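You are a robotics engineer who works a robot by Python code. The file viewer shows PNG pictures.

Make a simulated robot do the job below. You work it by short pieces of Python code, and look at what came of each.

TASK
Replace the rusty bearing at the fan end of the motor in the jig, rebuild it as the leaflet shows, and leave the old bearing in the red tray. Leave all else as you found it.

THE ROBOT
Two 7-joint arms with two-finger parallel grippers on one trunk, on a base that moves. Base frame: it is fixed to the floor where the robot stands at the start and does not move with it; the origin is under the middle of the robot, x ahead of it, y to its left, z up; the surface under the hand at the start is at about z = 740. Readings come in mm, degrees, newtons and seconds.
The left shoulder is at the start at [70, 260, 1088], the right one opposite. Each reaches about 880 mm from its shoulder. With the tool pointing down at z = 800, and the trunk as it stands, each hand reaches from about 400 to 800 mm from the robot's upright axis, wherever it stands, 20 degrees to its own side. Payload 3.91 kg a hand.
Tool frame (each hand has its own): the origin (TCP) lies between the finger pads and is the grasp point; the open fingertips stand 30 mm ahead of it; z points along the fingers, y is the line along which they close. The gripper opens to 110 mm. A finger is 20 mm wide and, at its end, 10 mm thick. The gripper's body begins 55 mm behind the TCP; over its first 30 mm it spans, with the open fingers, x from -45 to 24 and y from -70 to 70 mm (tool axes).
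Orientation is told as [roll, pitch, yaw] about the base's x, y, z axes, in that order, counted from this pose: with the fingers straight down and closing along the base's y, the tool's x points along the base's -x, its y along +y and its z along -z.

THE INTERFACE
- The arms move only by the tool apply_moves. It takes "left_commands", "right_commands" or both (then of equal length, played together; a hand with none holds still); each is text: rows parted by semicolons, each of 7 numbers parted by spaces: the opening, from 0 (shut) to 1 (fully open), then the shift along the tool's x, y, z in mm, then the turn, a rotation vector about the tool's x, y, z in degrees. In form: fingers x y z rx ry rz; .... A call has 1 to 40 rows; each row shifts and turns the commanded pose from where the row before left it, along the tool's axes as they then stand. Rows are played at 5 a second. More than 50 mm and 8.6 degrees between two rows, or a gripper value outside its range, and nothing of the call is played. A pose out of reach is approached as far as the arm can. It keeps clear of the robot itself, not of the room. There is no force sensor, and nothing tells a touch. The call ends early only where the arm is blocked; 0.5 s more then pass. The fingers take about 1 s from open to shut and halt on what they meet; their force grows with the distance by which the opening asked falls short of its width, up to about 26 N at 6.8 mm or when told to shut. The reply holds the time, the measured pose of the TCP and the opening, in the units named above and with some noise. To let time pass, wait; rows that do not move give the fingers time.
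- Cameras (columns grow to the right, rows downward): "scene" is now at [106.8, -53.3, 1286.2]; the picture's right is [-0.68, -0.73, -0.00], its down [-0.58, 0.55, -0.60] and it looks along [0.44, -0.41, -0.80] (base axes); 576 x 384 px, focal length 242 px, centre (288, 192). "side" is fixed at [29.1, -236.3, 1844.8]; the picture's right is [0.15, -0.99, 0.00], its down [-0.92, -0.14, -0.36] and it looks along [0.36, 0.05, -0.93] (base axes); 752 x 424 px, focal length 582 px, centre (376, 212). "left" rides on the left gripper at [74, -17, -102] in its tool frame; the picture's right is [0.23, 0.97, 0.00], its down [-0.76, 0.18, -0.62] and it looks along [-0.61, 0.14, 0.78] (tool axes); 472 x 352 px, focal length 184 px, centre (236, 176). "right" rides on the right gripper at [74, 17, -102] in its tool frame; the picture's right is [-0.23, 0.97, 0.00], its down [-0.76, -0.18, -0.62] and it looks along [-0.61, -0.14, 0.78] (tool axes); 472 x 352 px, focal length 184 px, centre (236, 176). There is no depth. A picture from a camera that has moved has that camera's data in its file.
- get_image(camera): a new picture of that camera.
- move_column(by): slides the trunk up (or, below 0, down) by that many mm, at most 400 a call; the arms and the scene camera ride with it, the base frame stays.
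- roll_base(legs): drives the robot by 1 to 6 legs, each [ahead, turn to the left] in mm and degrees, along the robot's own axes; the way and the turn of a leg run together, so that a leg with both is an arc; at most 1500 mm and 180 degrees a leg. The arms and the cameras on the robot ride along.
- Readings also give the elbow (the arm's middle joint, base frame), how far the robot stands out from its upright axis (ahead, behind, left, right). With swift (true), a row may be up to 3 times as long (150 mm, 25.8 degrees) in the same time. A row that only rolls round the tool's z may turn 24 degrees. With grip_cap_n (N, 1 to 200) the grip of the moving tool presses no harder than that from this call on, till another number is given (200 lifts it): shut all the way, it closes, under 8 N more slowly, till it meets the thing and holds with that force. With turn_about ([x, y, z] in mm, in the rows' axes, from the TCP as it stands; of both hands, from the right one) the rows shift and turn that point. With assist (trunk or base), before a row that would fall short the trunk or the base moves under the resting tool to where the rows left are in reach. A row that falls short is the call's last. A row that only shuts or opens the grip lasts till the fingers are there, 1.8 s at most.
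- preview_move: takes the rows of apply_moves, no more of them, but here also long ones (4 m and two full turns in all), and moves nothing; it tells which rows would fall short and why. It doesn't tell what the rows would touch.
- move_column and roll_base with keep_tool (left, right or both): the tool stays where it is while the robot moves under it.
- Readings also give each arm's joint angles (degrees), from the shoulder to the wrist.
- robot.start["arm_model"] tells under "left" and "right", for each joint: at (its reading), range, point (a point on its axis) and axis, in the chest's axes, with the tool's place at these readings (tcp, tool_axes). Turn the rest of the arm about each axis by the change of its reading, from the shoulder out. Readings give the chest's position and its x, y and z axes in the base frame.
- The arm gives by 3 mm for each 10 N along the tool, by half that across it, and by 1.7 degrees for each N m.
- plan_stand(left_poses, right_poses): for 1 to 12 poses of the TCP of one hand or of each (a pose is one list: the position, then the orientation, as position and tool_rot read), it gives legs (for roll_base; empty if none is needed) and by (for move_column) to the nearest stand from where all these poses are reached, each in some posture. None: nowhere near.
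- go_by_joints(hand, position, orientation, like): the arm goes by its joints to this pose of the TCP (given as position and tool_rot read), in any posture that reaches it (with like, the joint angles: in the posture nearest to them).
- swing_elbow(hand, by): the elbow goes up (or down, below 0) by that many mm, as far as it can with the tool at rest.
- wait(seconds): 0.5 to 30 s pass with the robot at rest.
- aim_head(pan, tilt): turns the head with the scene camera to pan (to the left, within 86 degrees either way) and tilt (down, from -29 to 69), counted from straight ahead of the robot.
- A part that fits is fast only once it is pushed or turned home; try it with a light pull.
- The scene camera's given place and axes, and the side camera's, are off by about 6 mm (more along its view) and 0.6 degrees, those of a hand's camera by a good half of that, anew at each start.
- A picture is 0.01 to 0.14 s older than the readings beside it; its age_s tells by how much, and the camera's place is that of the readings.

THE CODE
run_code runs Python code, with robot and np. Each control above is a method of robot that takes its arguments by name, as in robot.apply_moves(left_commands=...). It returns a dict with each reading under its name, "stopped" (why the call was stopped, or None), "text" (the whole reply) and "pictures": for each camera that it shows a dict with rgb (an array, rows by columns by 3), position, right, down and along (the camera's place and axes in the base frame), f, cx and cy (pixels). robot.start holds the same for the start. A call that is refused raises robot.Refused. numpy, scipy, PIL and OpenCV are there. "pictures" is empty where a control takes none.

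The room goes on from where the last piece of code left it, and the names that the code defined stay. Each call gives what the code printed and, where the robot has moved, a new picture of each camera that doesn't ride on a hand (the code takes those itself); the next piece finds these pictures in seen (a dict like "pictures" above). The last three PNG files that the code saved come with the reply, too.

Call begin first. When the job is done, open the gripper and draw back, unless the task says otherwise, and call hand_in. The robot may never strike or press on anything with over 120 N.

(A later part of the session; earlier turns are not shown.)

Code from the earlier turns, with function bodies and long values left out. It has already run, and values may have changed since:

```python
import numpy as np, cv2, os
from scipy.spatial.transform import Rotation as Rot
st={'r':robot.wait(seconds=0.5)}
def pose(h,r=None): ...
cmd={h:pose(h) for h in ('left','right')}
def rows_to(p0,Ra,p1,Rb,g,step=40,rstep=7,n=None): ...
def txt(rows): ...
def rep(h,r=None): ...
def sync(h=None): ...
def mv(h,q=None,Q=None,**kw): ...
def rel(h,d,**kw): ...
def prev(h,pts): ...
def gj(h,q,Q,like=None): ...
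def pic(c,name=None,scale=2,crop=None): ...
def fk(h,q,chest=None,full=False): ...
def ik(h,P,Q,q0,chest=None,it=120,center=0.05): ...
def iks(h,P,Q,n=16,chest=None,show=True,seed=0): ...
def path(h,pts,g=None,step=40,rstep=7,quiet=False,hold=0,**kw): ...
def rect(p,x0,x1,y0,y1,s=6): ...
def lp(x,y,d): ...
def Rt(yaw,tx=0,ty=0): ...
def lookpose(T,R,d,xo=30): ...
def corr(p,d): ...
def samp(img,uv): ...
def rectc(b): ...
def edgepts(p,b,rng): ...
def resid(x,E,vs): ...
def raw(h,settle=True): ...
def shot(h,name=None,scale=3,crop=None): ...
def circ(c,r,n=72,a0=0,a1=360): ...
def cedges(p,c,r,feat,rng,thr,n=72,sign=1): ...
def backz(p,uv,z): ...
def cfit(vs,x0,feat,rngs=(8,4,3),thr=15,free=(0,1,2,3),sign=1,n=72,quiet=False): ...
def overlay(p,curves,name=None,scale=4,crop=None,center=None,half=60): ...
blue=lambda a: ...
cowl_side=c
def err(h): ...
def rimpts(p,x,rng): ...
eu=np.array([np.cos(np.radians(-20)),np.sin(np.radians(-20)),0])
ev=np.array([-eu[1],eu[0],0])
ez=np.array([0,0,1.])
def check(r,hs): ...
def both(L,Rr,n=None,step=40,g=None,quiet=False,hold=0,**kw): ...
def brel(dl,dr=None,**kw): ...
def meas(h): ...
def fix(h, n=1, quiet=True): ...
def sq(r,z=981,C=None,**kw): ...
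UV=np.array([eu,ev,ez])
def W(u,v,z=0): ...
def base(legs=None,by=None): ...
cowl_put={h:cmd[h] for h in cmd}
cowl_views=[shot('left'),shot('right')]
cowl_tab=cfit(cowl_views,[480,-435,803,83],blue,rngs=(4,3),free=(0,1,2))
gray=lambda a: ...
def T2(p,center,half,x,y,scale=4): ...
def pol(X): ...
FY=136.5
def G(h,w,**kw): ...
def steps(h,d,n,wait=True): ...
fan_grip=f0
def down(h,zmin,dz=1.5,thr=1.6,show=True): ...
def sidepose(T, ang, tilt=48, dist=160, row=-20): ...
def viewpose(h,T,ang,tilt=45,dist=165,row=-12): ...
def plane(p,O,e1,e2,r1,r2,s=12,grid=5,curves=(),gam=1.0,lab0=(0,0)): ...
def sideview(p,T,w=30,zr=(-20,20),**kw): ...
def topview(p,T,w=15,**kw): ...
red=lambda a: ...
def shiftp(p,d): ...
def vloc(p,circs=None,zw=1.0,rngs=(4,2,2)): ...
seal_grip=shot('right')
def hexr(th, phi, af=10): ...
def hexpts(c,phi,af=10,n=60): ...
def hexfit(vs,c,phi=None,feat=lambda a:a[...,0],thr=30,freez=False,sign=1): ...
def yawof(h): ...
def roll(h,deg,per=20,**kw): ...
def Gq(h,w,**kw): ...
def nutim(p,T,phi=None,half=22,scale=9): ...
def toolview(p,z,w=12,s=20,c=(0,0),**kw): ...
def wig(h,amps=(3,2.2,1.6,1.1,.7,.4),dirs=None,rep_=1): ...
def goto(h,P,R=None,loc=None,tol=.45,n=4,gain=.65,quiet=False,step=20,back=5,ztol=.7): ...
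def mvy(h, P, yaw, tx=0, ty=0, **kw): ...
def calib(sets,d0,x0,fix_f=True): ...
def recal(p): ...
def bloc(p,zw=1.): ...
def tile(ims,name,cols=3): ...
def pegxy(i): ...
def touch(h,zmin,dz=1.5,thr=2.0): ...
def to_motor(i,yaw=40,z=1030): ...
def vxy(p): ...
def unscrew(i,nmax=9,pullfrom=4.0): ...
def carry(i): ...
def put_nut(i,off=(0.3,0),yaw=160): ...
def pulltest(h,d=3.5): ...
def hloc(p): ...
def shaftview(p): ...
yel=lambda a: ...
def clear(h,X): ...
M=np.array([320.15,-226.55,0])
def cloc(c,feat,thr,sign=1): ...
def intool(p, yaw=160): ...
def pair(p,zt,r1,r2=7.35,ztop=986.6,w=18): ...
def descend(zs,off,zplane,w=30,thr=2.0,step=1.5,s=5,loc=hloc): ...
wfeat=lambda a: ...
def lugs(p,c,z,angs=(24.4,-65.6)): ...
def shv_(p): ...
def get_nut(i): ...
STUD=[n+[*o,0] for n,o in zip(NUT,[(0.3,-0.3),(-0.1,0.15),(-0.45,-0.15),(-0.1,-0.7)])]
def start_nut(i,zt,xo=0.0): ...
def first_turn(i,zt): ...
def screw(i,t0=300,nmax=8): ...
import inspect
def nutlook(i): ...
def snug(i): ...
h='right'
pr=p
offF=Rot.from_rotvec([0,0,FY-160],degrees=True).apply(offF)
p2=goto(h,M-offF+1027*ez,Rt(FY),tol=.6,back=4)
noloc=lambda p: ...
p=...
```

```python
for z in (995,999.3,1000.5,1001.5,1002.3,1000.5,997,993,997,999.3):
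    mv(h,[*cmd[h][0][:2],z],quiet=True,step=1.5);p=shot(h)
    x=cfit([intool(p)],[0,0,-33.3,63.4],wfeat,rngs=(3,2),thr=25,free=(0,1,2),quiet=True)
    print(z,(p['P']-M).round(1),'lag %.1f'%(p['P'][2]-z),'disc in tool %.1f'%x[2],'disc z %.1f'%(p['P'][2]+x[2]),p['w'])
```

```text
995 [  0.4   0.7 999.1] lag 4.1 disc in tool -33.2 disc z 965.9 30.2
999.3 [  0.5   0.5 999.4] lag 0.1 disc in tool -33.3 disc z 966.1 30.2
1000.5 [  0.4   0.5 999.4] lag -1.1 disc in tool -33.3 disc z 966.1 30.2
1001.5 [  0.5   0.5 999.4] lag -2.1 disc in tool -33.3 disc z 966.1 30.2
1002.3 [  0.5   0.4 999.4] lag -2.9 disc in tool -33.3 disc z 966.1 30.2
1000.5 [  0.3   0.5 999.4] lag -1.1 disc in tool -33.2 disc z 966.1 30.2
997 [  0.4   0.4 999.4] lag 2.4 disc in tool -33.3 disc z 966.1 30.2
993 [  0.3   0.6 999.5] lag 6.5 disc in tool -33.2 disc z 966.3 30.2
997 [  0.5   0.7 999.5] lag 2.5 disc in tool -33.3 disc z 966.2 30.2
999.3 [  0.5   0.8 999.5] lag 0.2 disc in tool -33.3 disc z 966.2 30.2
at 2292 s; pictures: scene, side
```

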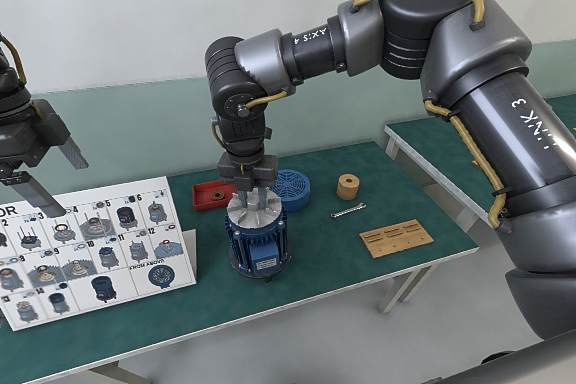

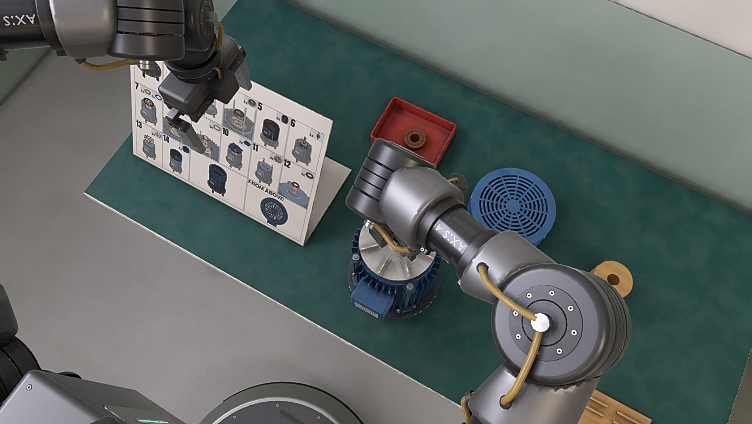

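```python
G(h,44);rel(h,[0,0,25],quiet=True,step=6);rel(h,[0,0,45],quiet=True);p=shot(h)
cfit([p],[*M[:2],966,63.4],wfeat,rngs=(3,2),thr=25,free=(0,1,2))
print(cowl_tab,cowl_put)
print(st['r']['robot x, y, heading'],UV@np.array(st['r']['chest position']))
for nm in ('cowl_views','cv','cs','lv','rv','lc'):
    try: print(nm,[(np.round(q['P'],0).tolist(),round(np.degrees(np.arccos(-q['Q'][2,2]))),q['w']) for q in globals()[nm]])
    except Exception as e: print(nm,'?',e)
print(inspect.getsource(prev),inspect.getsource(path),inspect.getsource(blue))
tile([np.ascontiguousarray(v['rgb']) for v in [p]+cowl_views+[cowl_side]],'a.png',3)
```

```text
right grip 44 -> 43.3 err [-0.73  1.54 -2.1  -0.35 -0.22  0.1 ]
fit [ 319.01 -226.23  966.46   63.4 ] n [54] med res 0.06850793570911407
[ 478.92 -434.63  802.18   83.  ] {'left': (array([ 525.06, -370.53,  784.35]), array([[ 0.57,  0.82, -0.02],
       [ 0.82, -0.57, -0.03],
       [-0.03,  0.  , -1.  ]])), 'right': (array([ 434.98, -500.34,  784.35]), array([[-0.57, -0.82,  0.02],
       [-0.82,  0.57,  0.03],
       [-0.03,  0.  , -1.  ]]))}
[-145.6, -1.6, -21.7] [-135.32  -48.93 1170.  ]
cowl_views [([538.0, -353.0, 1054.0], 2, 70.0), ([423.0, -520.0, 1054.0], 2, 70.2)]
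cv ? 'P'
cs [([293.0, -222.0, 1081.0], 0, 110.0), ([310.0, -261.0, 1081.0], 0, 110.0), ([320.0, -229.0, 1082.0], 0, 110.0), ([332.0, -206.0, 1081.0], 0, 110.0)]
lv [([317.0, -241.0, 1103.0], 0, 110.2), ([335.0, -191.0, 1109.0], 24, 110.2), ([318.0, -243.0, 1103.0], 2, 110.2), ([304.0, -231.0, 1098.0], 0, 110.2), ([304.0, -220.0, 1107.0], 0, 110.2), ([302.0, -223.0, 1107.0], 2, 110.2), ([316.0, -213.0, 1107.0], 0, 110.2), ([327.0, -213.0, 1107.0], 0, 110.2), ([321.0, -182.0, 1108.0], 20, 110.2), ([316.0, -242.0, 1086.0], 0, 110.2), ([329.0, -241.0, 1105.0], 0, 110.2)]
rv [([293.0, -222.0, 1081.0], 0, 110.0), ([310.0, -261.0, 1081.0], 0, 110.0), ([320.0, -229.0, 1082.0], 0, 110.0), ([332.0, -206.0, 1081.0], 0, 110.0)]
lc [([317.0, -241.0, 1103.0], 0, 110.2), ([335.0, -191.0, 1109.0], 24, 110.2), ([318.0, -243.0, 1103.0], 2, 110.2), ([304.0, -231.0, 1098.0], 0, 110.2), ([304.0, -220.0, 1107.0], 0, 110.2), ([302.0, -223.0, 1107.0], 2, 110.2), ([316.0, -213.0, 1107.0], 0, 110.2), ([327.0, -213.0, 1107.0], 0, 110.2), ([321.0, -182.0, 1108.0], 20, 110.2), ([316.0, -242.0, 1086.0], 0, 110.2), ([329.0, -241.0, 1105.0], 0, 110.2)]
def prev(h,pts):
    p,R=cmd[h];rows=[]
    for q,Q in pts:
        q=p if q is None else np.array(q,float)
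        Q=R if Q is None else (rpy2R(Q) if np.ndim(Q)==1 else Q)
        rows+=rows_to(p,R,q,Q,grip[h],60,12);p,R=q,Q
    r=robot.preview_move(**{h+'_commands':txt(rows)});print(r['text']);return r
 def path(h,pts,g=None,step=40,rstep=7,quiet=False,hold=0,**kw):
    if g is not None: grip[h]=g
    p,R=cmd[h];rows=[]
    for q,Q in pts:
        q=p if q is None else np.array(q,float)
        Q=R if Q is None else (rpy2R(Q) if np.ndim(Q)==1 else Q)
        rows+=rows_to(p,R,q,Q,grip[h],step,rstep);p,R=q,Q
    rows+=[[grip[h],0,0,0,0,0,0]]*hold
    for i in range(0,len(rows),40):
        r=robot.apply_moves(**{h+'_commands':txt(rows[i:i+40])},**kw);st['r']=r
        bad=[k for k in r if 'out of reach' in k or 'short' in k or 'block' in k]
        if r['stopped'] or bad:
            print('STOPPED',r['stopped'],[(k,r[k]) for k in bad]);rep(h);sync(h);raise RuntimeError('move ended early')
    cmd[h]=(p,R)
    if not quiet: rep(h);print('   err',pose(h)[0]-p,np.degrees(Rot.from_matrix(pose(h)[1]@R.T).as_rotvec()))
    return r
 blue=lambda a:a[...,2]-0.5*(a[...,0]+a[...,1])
at 2296 s; pictures: scene, side, a.png
```

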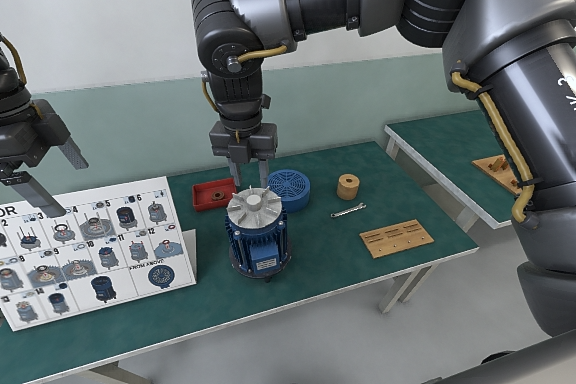

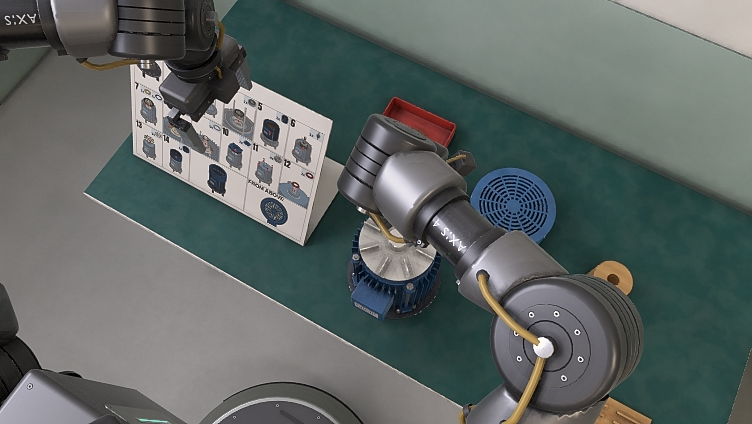

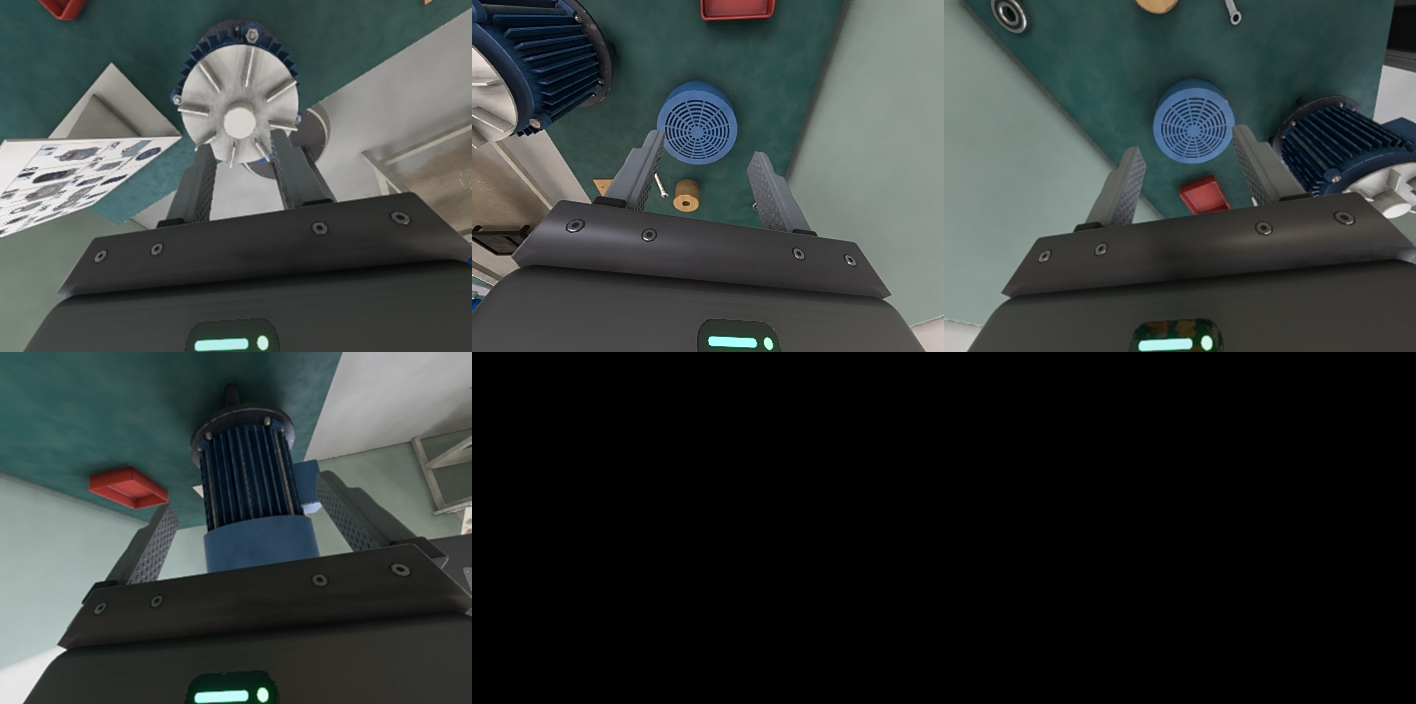

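```python
mvy('right',M-100*ev+1085*ez,70,0,-2,quiet=True,g=70/110)
mv('left',M+100*ev+1085*ez,Rt(250,0,-2),quiet=True,g=70/110)
st['r']=robot.wait(seconds=.5)
print(st['r']['text'])
```

```text
time_s: 2300.8
left_position: [355.8, -131.8, 1081.7]
left_tool_rot: [0.0, -1.7, -110.5]
left_width: 70.3
left_joint angles: [127.4, 7.1, -114.5, 94.5, -65.7, 35.5, 88.9]
left_elbow: [313.5, 118.4, 1386.4]
right_position: [285.7, -320.0, 1083.6]
right_tool_rot: [-0.3, -1.7, 69.9]
right_width: 69.7
right_joint angles: [126.7, 17.2, -113.5, 99.0, -71.0, 32.7, 78.8]
right_elbow: [74.2, -460.3, 1380.4]
trunk travel left (down, up): [-678.0, 262.0]
robot x, y, heading: [-145.6, -1.6, -21.7]
stands out: [575.0, 284.0, 346.0, 416.0]
chest position: [-144.0, -0.0, 1169.3]
chest axes: [[0.9284, -0.3717, -0.0002], [0.3717, 0.9284, 0.0], [0.0002, 0.0, 1.0]]
head pan, tilt: [-15.1, 44.9]
at 2301 s; pictures: scene, side
```

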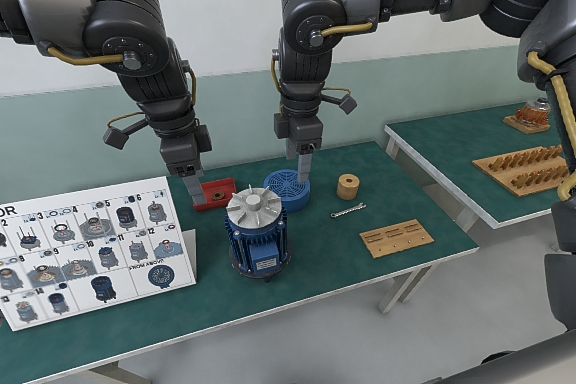

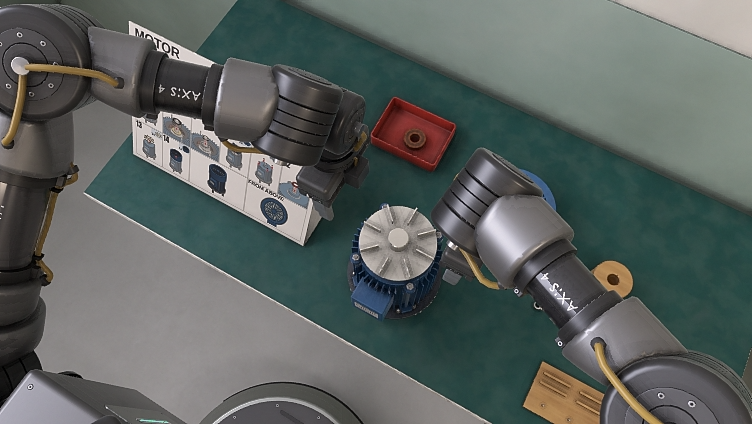

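```python
base([[0,-13.5],[150,0]])
C=np.array([*cowl_tab[:2],0]);print([ (cmd[h][0]-C).round(0) for h in cmd])
e55=np.array([np.cos(np.radians(55)),np.sin(np.radians(55)),0]);e55u=np.cross(e55,ez)
def sq2(r,z,C,ang=55,**kw):
    e=np.array([np.cos(np.radians(ang)),np.sin(np.radians(ang)),0]);A=np.array([np.cross(e,ez),e,ez]).T
    both((C+r*e+z*ez,Rt(ang+180,0,-2)),(C-r*e+z*ez,Rt(ang,0,-2)),quiet=True,**kw)
    st['r']=robot.wait(seconds=.5)
    print(r,z,'L',((pose('left')[0]-C)@A).round(1),err('left')[3:],st['r']['left_width'],'R',((pose('right')[0]-C)@A).round(1),err('right')[3:],st['r']['right_width'])
sq2(100,1060,C)
print(st['r']['left_elbow'],st['r']['right_elbow'])
```

```text
robot uv [  10.78  -90.15 1168.4 ] [-21.1, -87.9, -35.0] [array([ 1.6 ,  1.4 , -3.55,  0.08, -0.06, -0.41]), array([-0.13, -0.41, -1.15, -0.33, -0.14, -0.02])]
[array([ -44.,  102., 1085.]), array([-154.,  -65., 1085.])]
100 1060 L [   3.    99.6 1056.8] [ 0.08 -0.06 -0.4 ] 70.3 R [   1.3  -99.5 1059.6] [-0.14 -0.02  0.3 ] 69.7
[458.1, -107.6, 1354.1] [167.2, -529.6, 1348.3]
at 2306 s; pictures: scene, side
```

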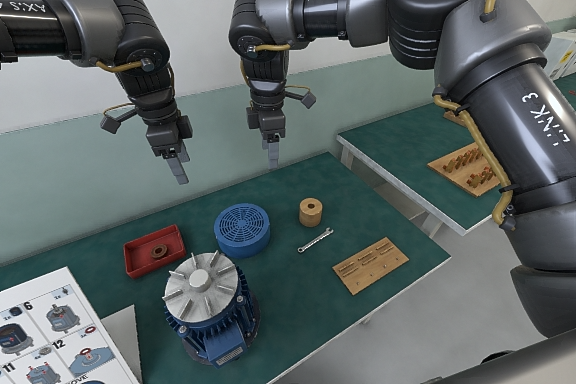

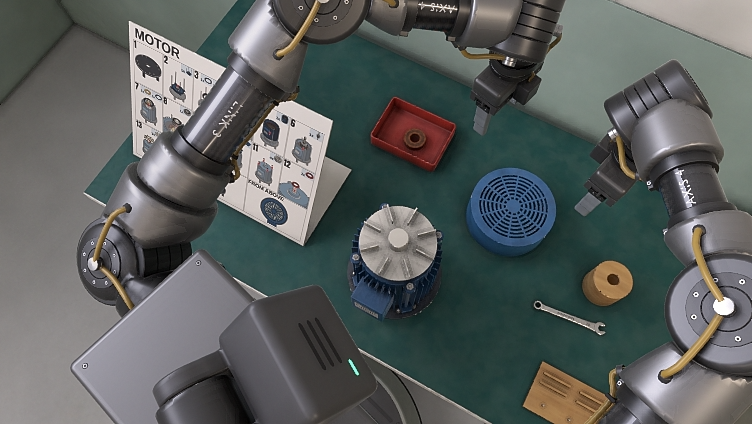

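```python
sq2(100,950,C);print(st['r']['left_elbow'],st['r']['right_elbow'])
sq2(100,860,C);print(st['r']['left_elbow'],st['r']['right_elbow'])
vl,vr=shot('left'),shot('right')
tile([np.ascontiguousarray(v['rgb']) for v in (vl,vr)]+[topview(v,C+802*ez,100,s=2.36,grid=0,curves=[circ(C+802*ez,83)]) for v in (vl,vr)],'a.png',2)
```

```text
100 950 L [  0.1 100.6 947.2] [ 0.08 -0.06 -0.4 ] 70.3 R [   1.2 -100.3  951. ] [-0.22  0.03 -0.2 ] 69.7
[485.3, -115.6, 1289.6] [179.5, -556.0, 1280.4]
100 860 L [  2.4 101.  857.5] [ 0.08 -0.06 -0.4 ] 70.3 R [  -0.5 -101.4  860.7] [-0.22  0.03 -0.2 ] 69.7
[498.7, -127.4, 1222.4] [193.2, -561.7, 1218.7]
at 2311 s; pictures: scene, side, a.png
```

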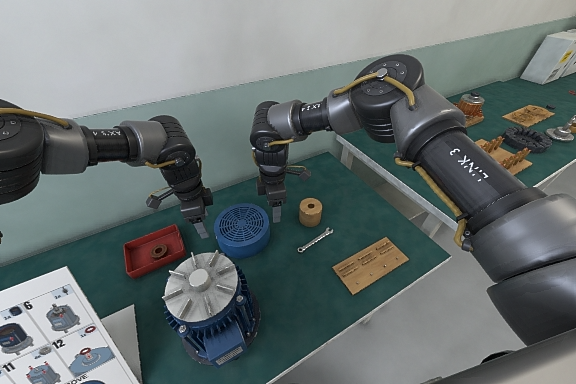

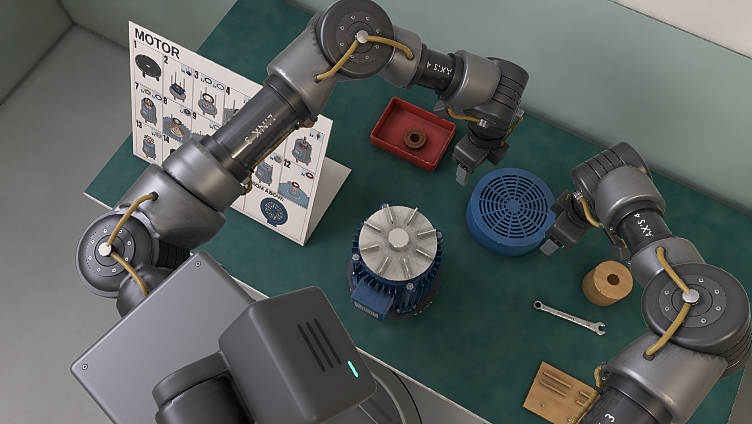

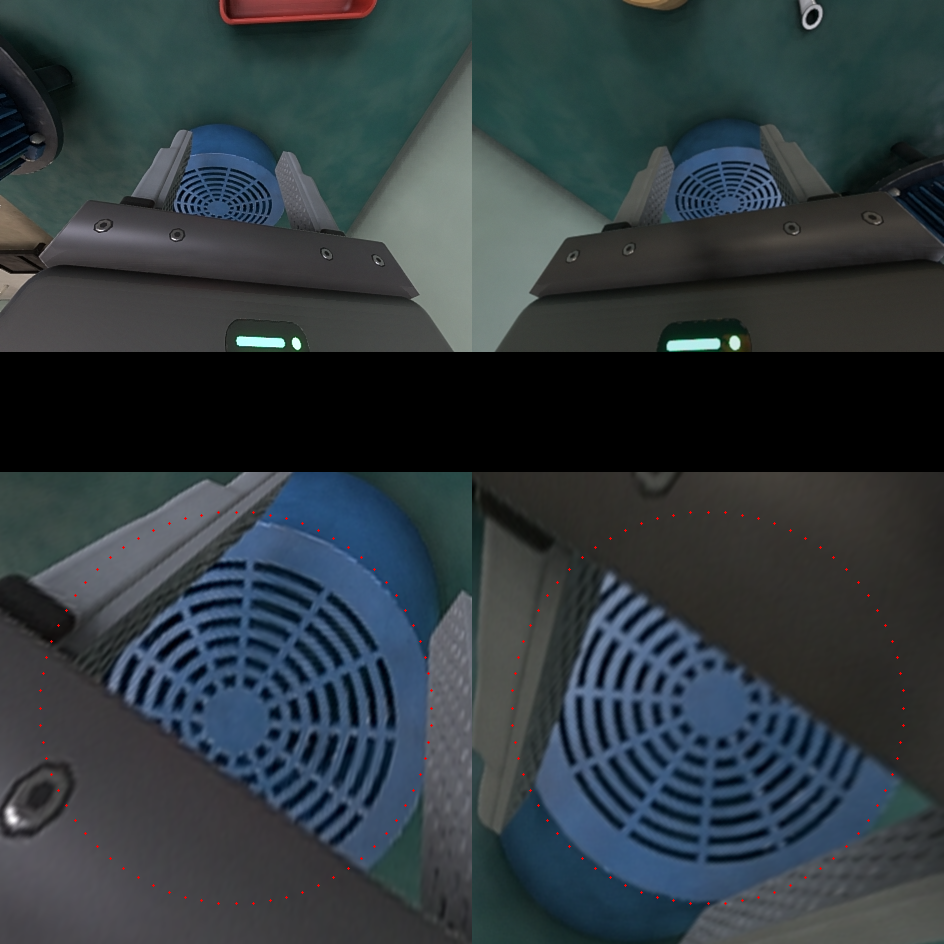

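```python
sq2(100,789,C,step=20);print(st['r']['left_elbow'],st['r']['right_elbow'])
for r in (90,86,83,81,79): sq2(r,789,C,step=3)
vl,vr=shot('left'),shot('right');cg=(vl,vr)
tile([np.ascontiguousarray(v['rgb']) for v in (vl,vr)],'a.png',2)
```

```text
100 789 L [  2.9 100.1 784.6] [ 0.08 -0.06 -0.4 ] 70.3 R [   2.  -102.2  788.1] [-0.22  0.03 -0.2 ] 69.7
[493.7, -138.0, 1159.7] [199.7, -554.0, 1167.6]
90 789 L [  1.5  91.4 785.3] [ 0.08 -0.06 -0.4 ] 70.3 R [  1.7 -90.6 788. ] [-0.22  0.03 -0.2 ] 69.7
86 789 L [  1.8  87.  785.5] [ 0.08 -0.06 -0.4 ] 70.3 R [  3.3 -85.7 787.5] [-0.22  0.03 -0.2 ] 69.7
83 789 L [  1.5  84.3 786. ] [ 0.3  -0.09 -0.2 ] 70.1 R [  2.9 -84.  789.4] [-0.25  0.17 -0.1 ] 70.0
81 789 L [  2.8  83.4 786.3] [ 0.63 -0.32 -0.  ] 70.2 R [  2.2 -83.7 788.1] [-0.43  0.43  0.  ] 69.9
79 789 L [  2.9  83.4 786.3] [ 0.71 -0.38 -0.  ] 70.2 R [  2.4 -83.5 788.1] [-0.88  0.49 -0.  ] 70.0
at 2320 s; pictures: scene, side, a.png
```

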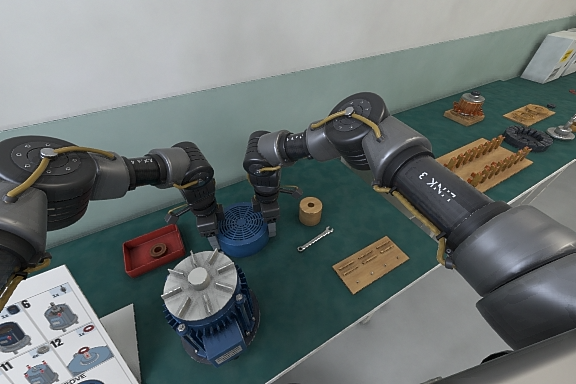

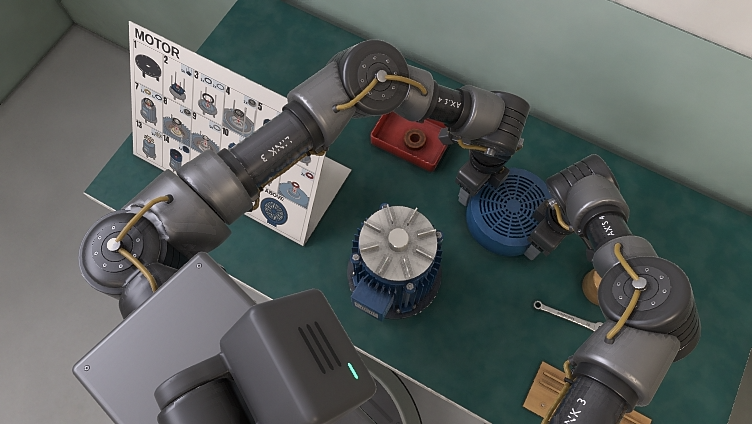

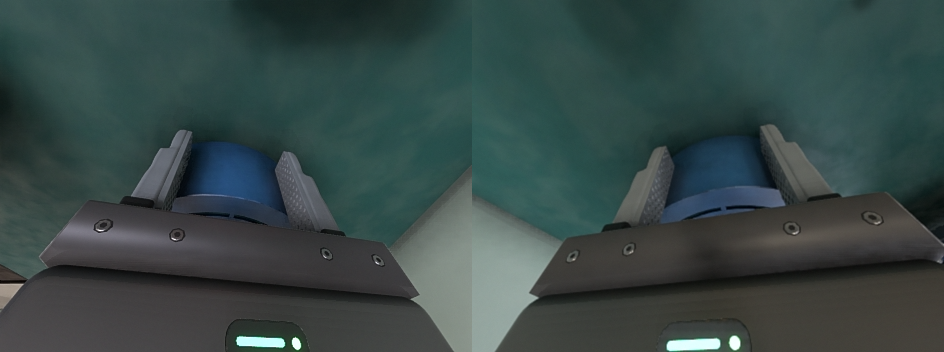

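```python
sq2(78,789,C,step=3);sq2(78,800,C,step=3);sq2(78,830,C,step=8)
vl,vr=shot('left'),shot('right')
tile([np.ascontiguousarray(v['rgb']) for v in (*cg,vl,vr)],'a.png',2)
```

```text
78 789 L [  3.   83.3 786.4] [ 0.74 -0.52  0.  ] 70.2 R [  2.5 -83.2 788.2] [-0.93  0.77  0.  ] 70.1
78 800 L [  1.4  84.3 796.4] [ 1.04 -0.61 -0.  ] 70.2 R [  2.7 -83.3 798.5] [-0.98  0.69 -0.  ] 70.1
78 830 L [  0.9  85.3 826.7] [ 1.04 -0.61  0.1 ] 70.6 R [  0.9 -83.3 829.6] [-1.07  0.74  0.2 ] 70.2
at 2325 s; pictures: scene, side, a.png
```

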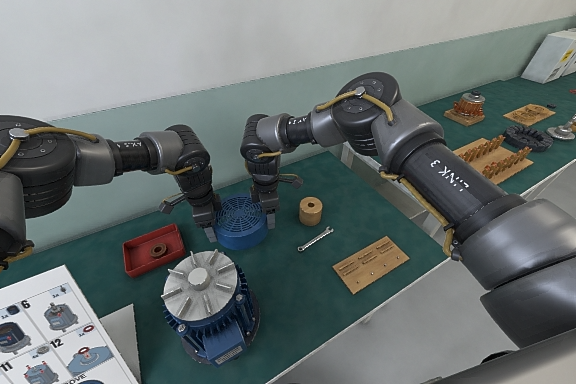

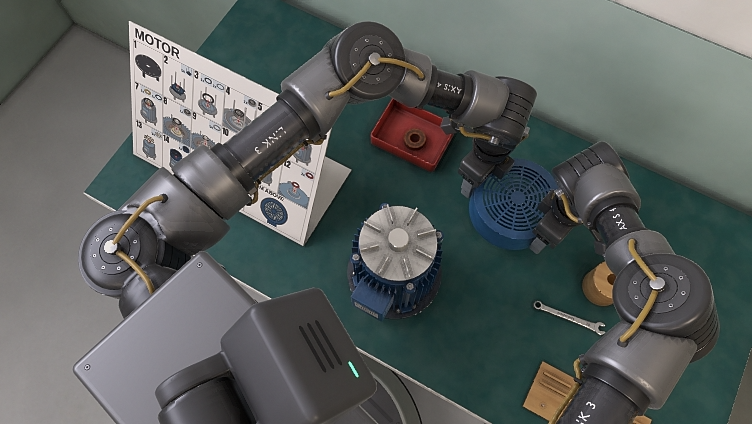

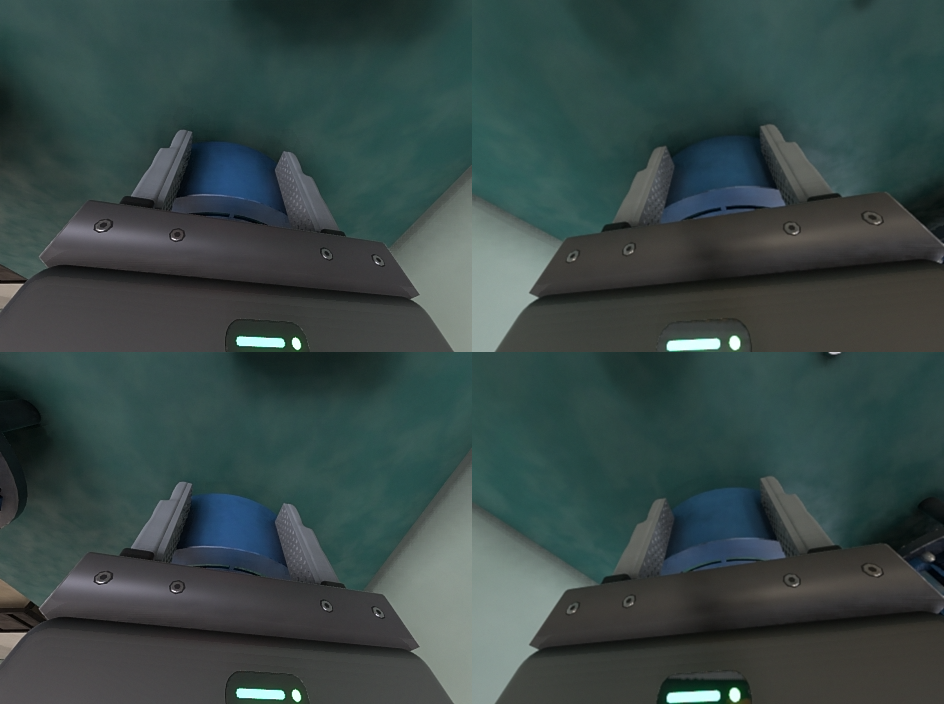

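```python
sq2(78,950,C,step=15);sq2(78,1085,C,step=15)
C2=C+np.array([-99,18,0]);sq2(78,1085,C2,step=12)
base([[-150,0],[0,15]])
Cm=(cmd['left'][0]+cmd['right'][0])/2;dd=cmd['left'][0]-cmd['right'][0];print(Cm-M,np.degrees(np.arctan2(dd[1],dd[0])),dd)
vl,vr=shot('left'),shot('right')
tile([np.ascontiguousarray(v['rgb']) for v in (vl,vr)],'a.png',2)
```

```text
78 950 L [  2.3  85.4 945. ] [ 1.07 -0.74  0.2 ] 70.7 R [  3.3 -82.6 948. ] [-1.15  0.8   0.1 ] 70.4
78 1085 L [   1.9   84.9 1081.1] [ 1.06 -0.75 -0.2 ] 70.6 R [   2.5  -82.7 1083. ] [-1.1   0.53 -0.2 ] 70.4
78 1085 L [   0.7   83.7 1080.5] [ 1.1  -0.53 -0.1 ] 70.6 R [   0.8  -82.4 1084.8] [-1.26  0.64  0.1 ] 70.4
robot uv [-133.62  -50.12 1163.1 ] [-142.5, -1.7, -19.6] [array([ 2.88,  6.11, -4.15,  1.29, -0.25, -0.08]), array([-1.02, -5.45, -0.55, -1.29,  0.25, -0.08])]
[  10.17   15.27 1084.65] 70.37555878411817 [ 52.39 146.94   0.  ]
at 2344 s; pictures: scene, side, a.png
```

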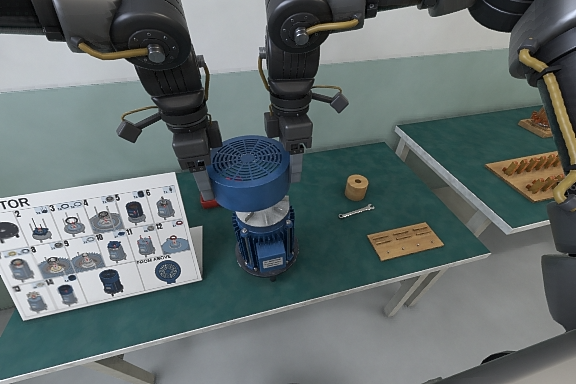

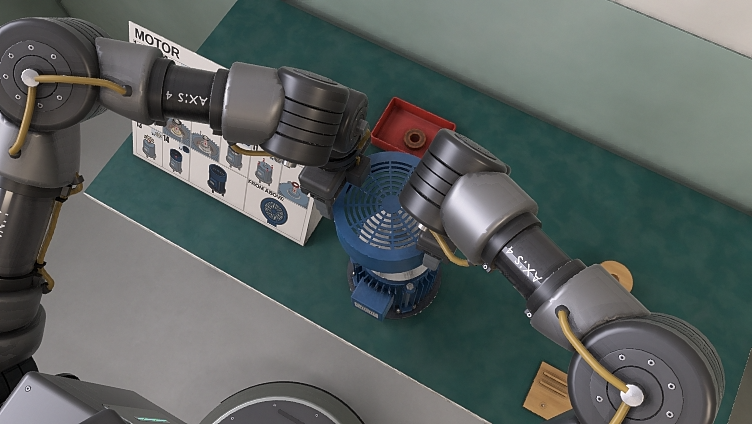

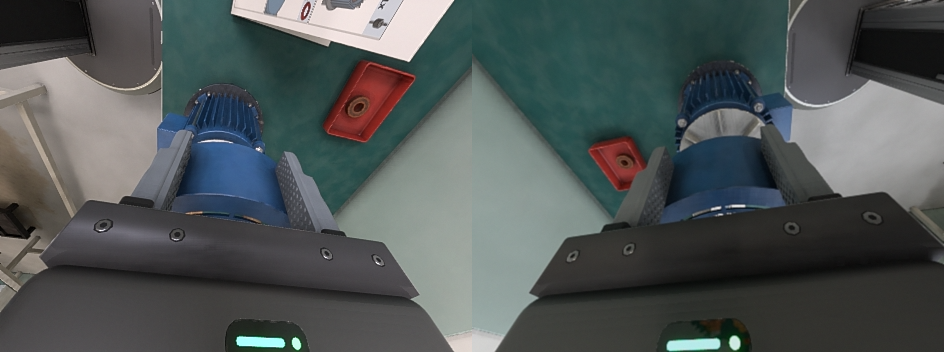

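```python
sq2(78,1060,M,70,step=6);sq2(78,1043,M,70,step=5)
vl,vr=shot('left'),shot('right');print(vl['P']-M,vr['P']-M,(vl['P']+vr['P'])/2-M)
Cm=(vl['P']+vr['P'])/2;zl=Cm[2]-47.2
cur=[circ(np.array([*Cm[:2],zl]),83),circ(np.array([*Cm[:2],zl+62.3]),83),circ(M+945.2*ez,62)]+[circ(STUD[i]+950.2*ez,5.3) for i in range(4)]
tile([overlay(v,cur,center=M+965*ez+s*70*ev,half=75,scale=5) for v,s in ((vl,1),(vr,-1))],'a.png',2)
```

```text
78 1060 L [  -1.2   83.6 1055.2] [ 0.97 -0.25  0.1 ] 70.8 R [   0.2  -83.  1059.9] [-1.29  0.26  0.1 ] 70.4
78 1043 L [  -0.2   82.8 1039.4] [ 0.94 -0.34 -0.2 ] 70.8 R [  -0.3  -84.6 1042.3] [-1.55  0.14 -0.21] 70.4
[  28.11   77.58 1038.79] [ -29.38  -79.43 1042.41] [  -0.63   -0.93 1040.6 ]
at 2349 s; pictures: scene, side, a.png
```

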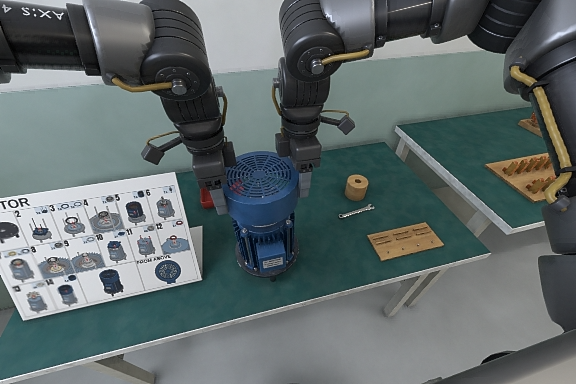

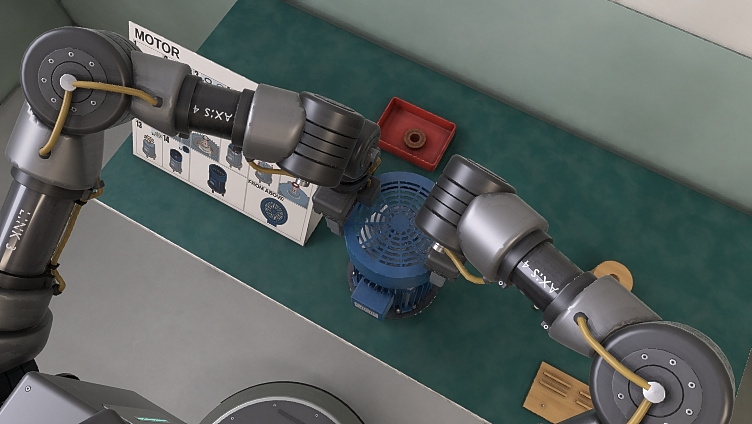

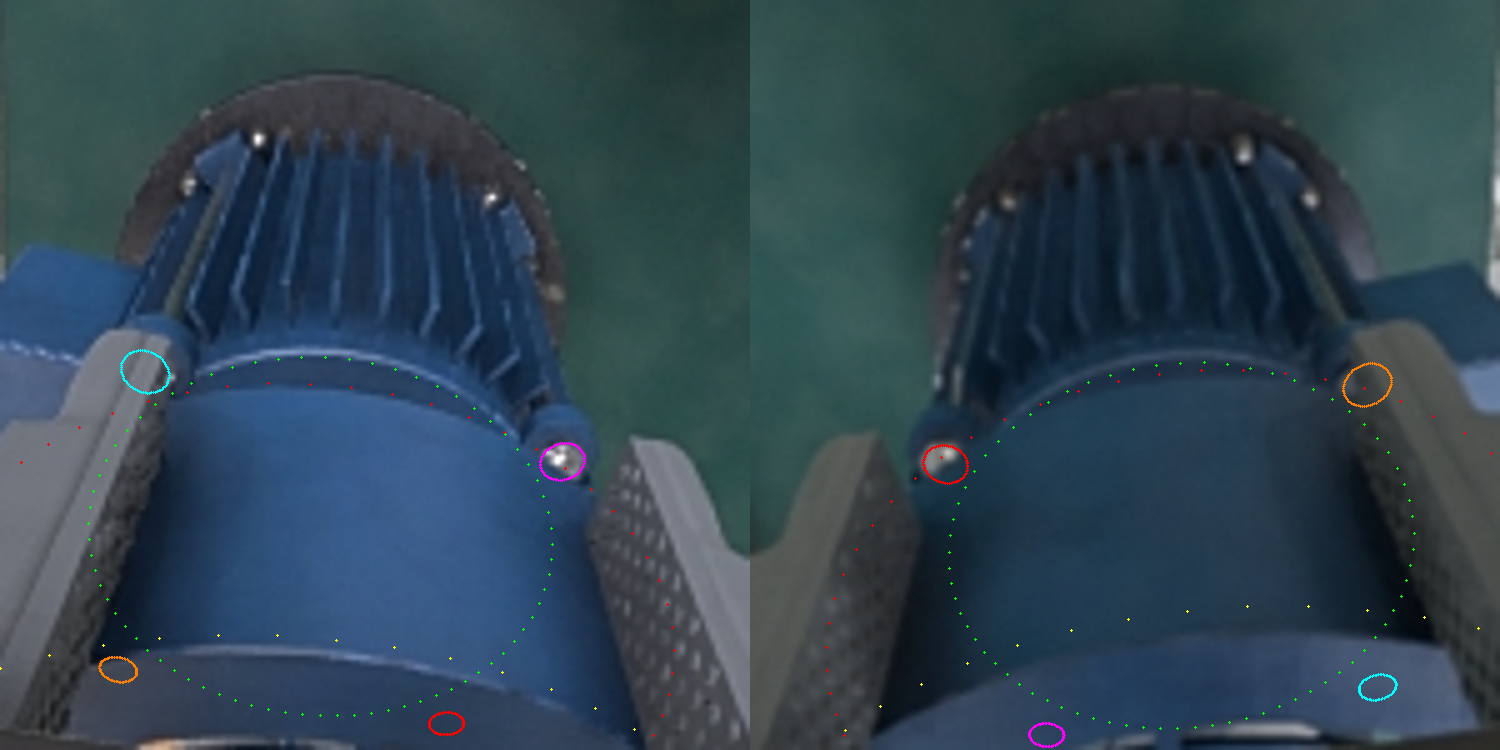

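```python
Cc=M.copy();dzl=1.2
def sq3(z,r=78,step=2):
    both((Cc+r*ev+(z+dzl)*ez,Rt(250,0,-2)),(Cc-r*ev+(z-dzl)*ez,Rt(70,0,-2)),quiet=True,step=step)
    vl,vr=shot('left'),shot('right');m=(vl['P']+vr['P'])/2-M
    print(z,'mid uv',(UV@m).round(1),'lag %.1f'%(m[2]-z),'R-L %.1f'%(vr['P'][2]-vl['P'][2]),'gap %.1f'%((vl['P']-vr['P'])@ev),err('left')[3:].round(1),err('right')[3:].round(1));return m,vl,vr
for z in (1030,1015,1006):
    m,vl,vr=sq3(z,step=4)
Cm=m+M;zl=Cm[2]-47.2
cur=[circ(np.array([*M[:2],zl]),82),circ(np.array([*M[:2],zl+62.3]),80.5)]
tile([overlay(v,cur,center=M+965*ez+s*70*ev,half=75,scale=5) for v,s in ((vl,1),(vr,-1))],'a.png',2)
```

```text
1030 mid uv [   0.1    0.1 1027.9] lag -2.1 R-L 1.8 gap 165.9 [ 1.2 -0.3 -0. ] [-1.4  0.2  0.1]
1015 mid uv [  -0.8   -1.2 1013.2] lag -1.8 R-L 2.5 gap 166.3 [ 1.3 -0.4 -0. ] [-1.5  0.2 -0. ]
1006 mid uv [  -0.4   -0.6 1003.3] lag -2.7 R-L 1.5 gap 166.6 [ 1.1 -0.4  0.1] [-1.4  0.1  0.3]
at 2355 s; pictures: scene, side, a.png
```

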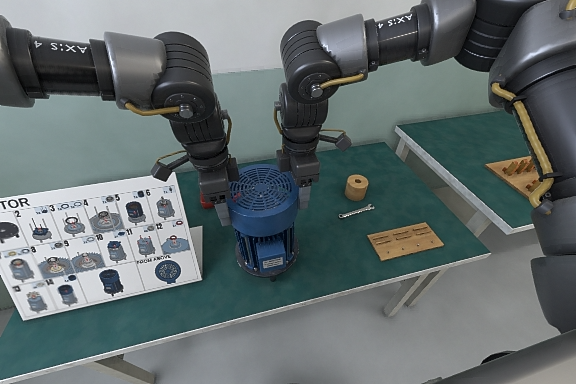

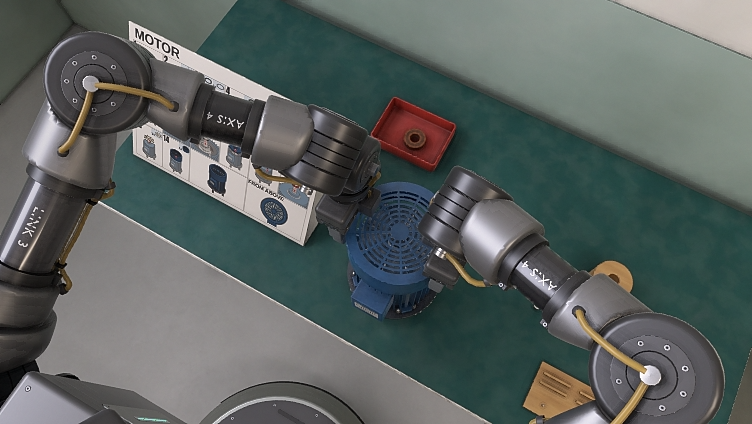

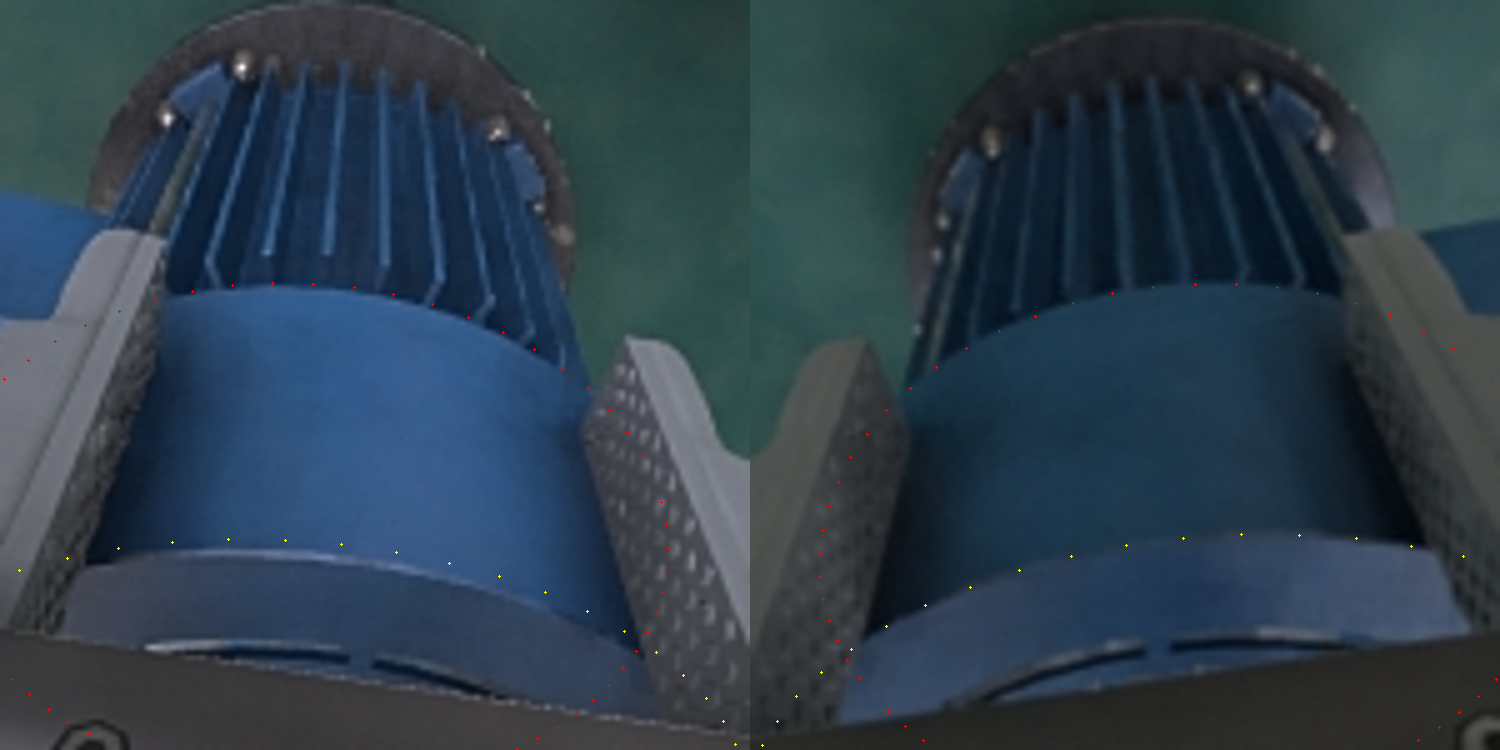

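```python
Cc=M+.5*ev+.4*eu
for z in (1002,999,996,994,992,990,988,986,984,982,980):
    m,vl,vr=sq3(z,step=1.2)
    if m[2]-z>0.8: print('lagging');break
tile([np.ascontiguousarray(v['rgb']) for v in (vl,vr)],'a.png',2)
```

```text
1002 mid uv [  0.    0.  999.9] lag -2.1 R-L 3.2 gap 168.0 [ 1.2 -0.3 -0. ] [-1.4  0.3  0.2]
999 mid uv [  0.6  -0.  996.7] lag -2.3 R-L 2.7 gap 166.6 [ 1.3 -0.3  0.1] [-1.4  0.3  0.2]
996 mid uv [  0.7   0.3 993.9] lag -2.1 R-L 1.8 gap 167.5 [ 1.1 -0.4  0.1] [-1.4  0.3  0.2]
994 mid uv [  0.4   0.4 991.5] lag -2.5 R-L 2.5 gap 167.3 [ 1.1 -0.4  0. ] [-1.5  0.2  0.1]
992 mid uv [  1.3  -0.4 989.2] lag -2.8 R-L 3.5 gap 166.9 [ 1.2 -0.4  0.1] [-1.4  0.2  0.2]
990 mid uv [  1.3  -0.4 987.5] lag -2.5 R-L 2.7 gap 166.9 [ 1.1 -0.4  0.1] [-1.3  0.2  0.2]
988 mid uv [  0.4   0.9 985.9] lag -2.1 R-L 1.3 gap 167.4 [ 1.  -0.4  0.2] [-1.3  0.2  0.2]
986 mid uv [  0.4   0.6 984.9] lag -1.1 R-L 2.2 gap 166.7 [ 1.2 -0.5  0.3] [-1.3  0.2  0.3]
984 mid uv [  0.    0.7 982.1] lag -1.9 R-L 2.9 gap 166.7 [ 1.2 -0.4  0.2] [-1.5  0.2  0.3]
982 mid uv [  0.1   0.7 982.1] lag 0.1 R-L 3.0 gap 166.7 [ 1.2 -0.4  0.2] [-1.4  0.2  0.3]
980 mid uv [ -0.3   0.2 981.7] lag 1.7 R-L 1.9 gap 167.1 [ 0.9 -0.4  0.1] [-1.4  0.1  0.1]
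lagging
at 2375 s; pictures: scene, side, a.png
```

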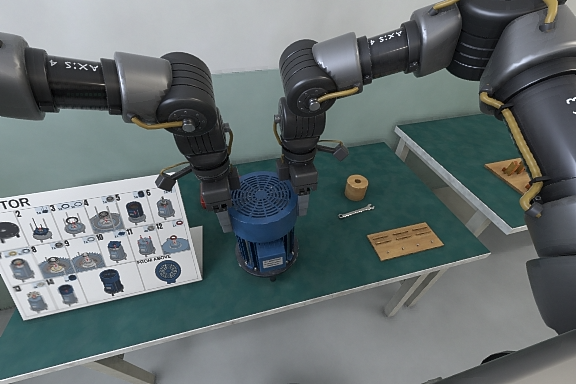

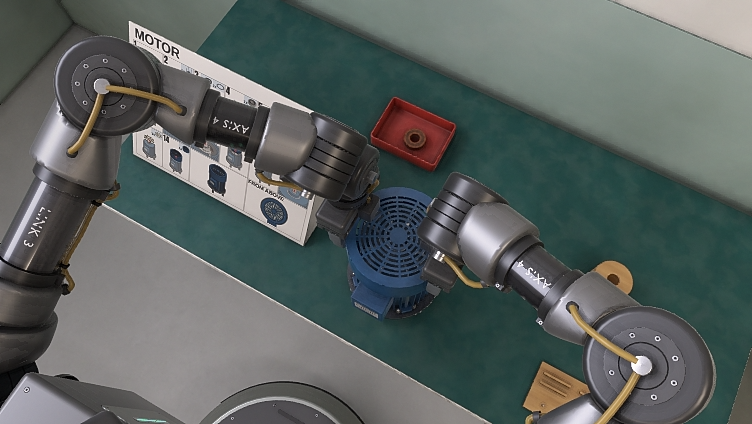

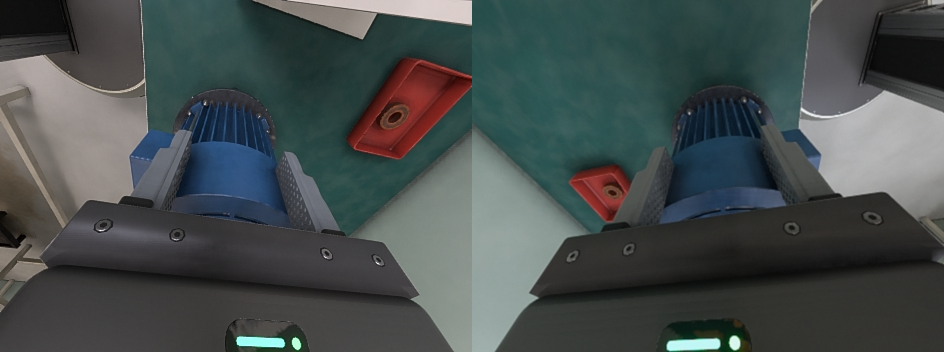

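```python
for z in (978,981,984,985.3,986.3,984,980,978.5,982,984):
    m,vl,vr=sq3(z,step=1.5)
```

```text
978 mid uv [ -0.4   0.2 980.6] lag 2.6 R-L 1.8 gap 166.7 [ 1.  -0.5  0.1] [-1.5  0.1  0.1]
981 mid uv [ -0.4   0.2 980.6] lag -0.4 R-L 1.8 gap 166.7 [ 1.1 -0.6  0.3] [-1.4  0.3 -0. ]
984 mid uv [ -0.2  -0.2 980.7] lag -3.3 R-L 2.3 gap 167.5 [ 1.2 -0.4  0.2] [-1.5  0.3 -0. ]
985.3 mid uv [ -0.1  -0.1 980.7] lag -4.6 R-L 2.3 gap 167.3 [ 1.3 -0.5  0.2] [-1.5  0.3  0.1]
986.3 mid uv [  0.2  -0.3 981.3] lag -5.0 R-L 2.6 gap 167.4 [ 1.4 -0.4  0.2] [-1.6  0.4  0.2]
984 mid uv [  0.2  -0.3 981.4] lag -2.6 R-L 2.6 gap 167.4 [ 1.3 -0.3  0.2] [-1.4  0.4  0.2]
980 mid uv [  0.2  -0.1 981.2] lag 1.2 R-L 2.9 gap 167.8 [ 1.2 -0.4  0.2] [-1.4  0.3  0.2]
978.5 mid uv [  0.   -0.1 981. ] lag 2.5 R-L 2.4 gap 167.2 [ 1.1 -0.6  0.2] [-1.4  0.2  0.2]
982 mid uv [  0.   -0.1 981. ] lag -1.0 R-L 2.5 gap 167.2 [ 1.1 -0.5  0.2] [-1.4  0.2  0.2]
984 mid uv [  0.2  -0.1 980.9] lag -3.1 R-L 2.6 gap 167.2 [ 1.1 -0.4  0.3] [-1.5  0.2  0.2]
at 2391 s; pictures: scene, side
```

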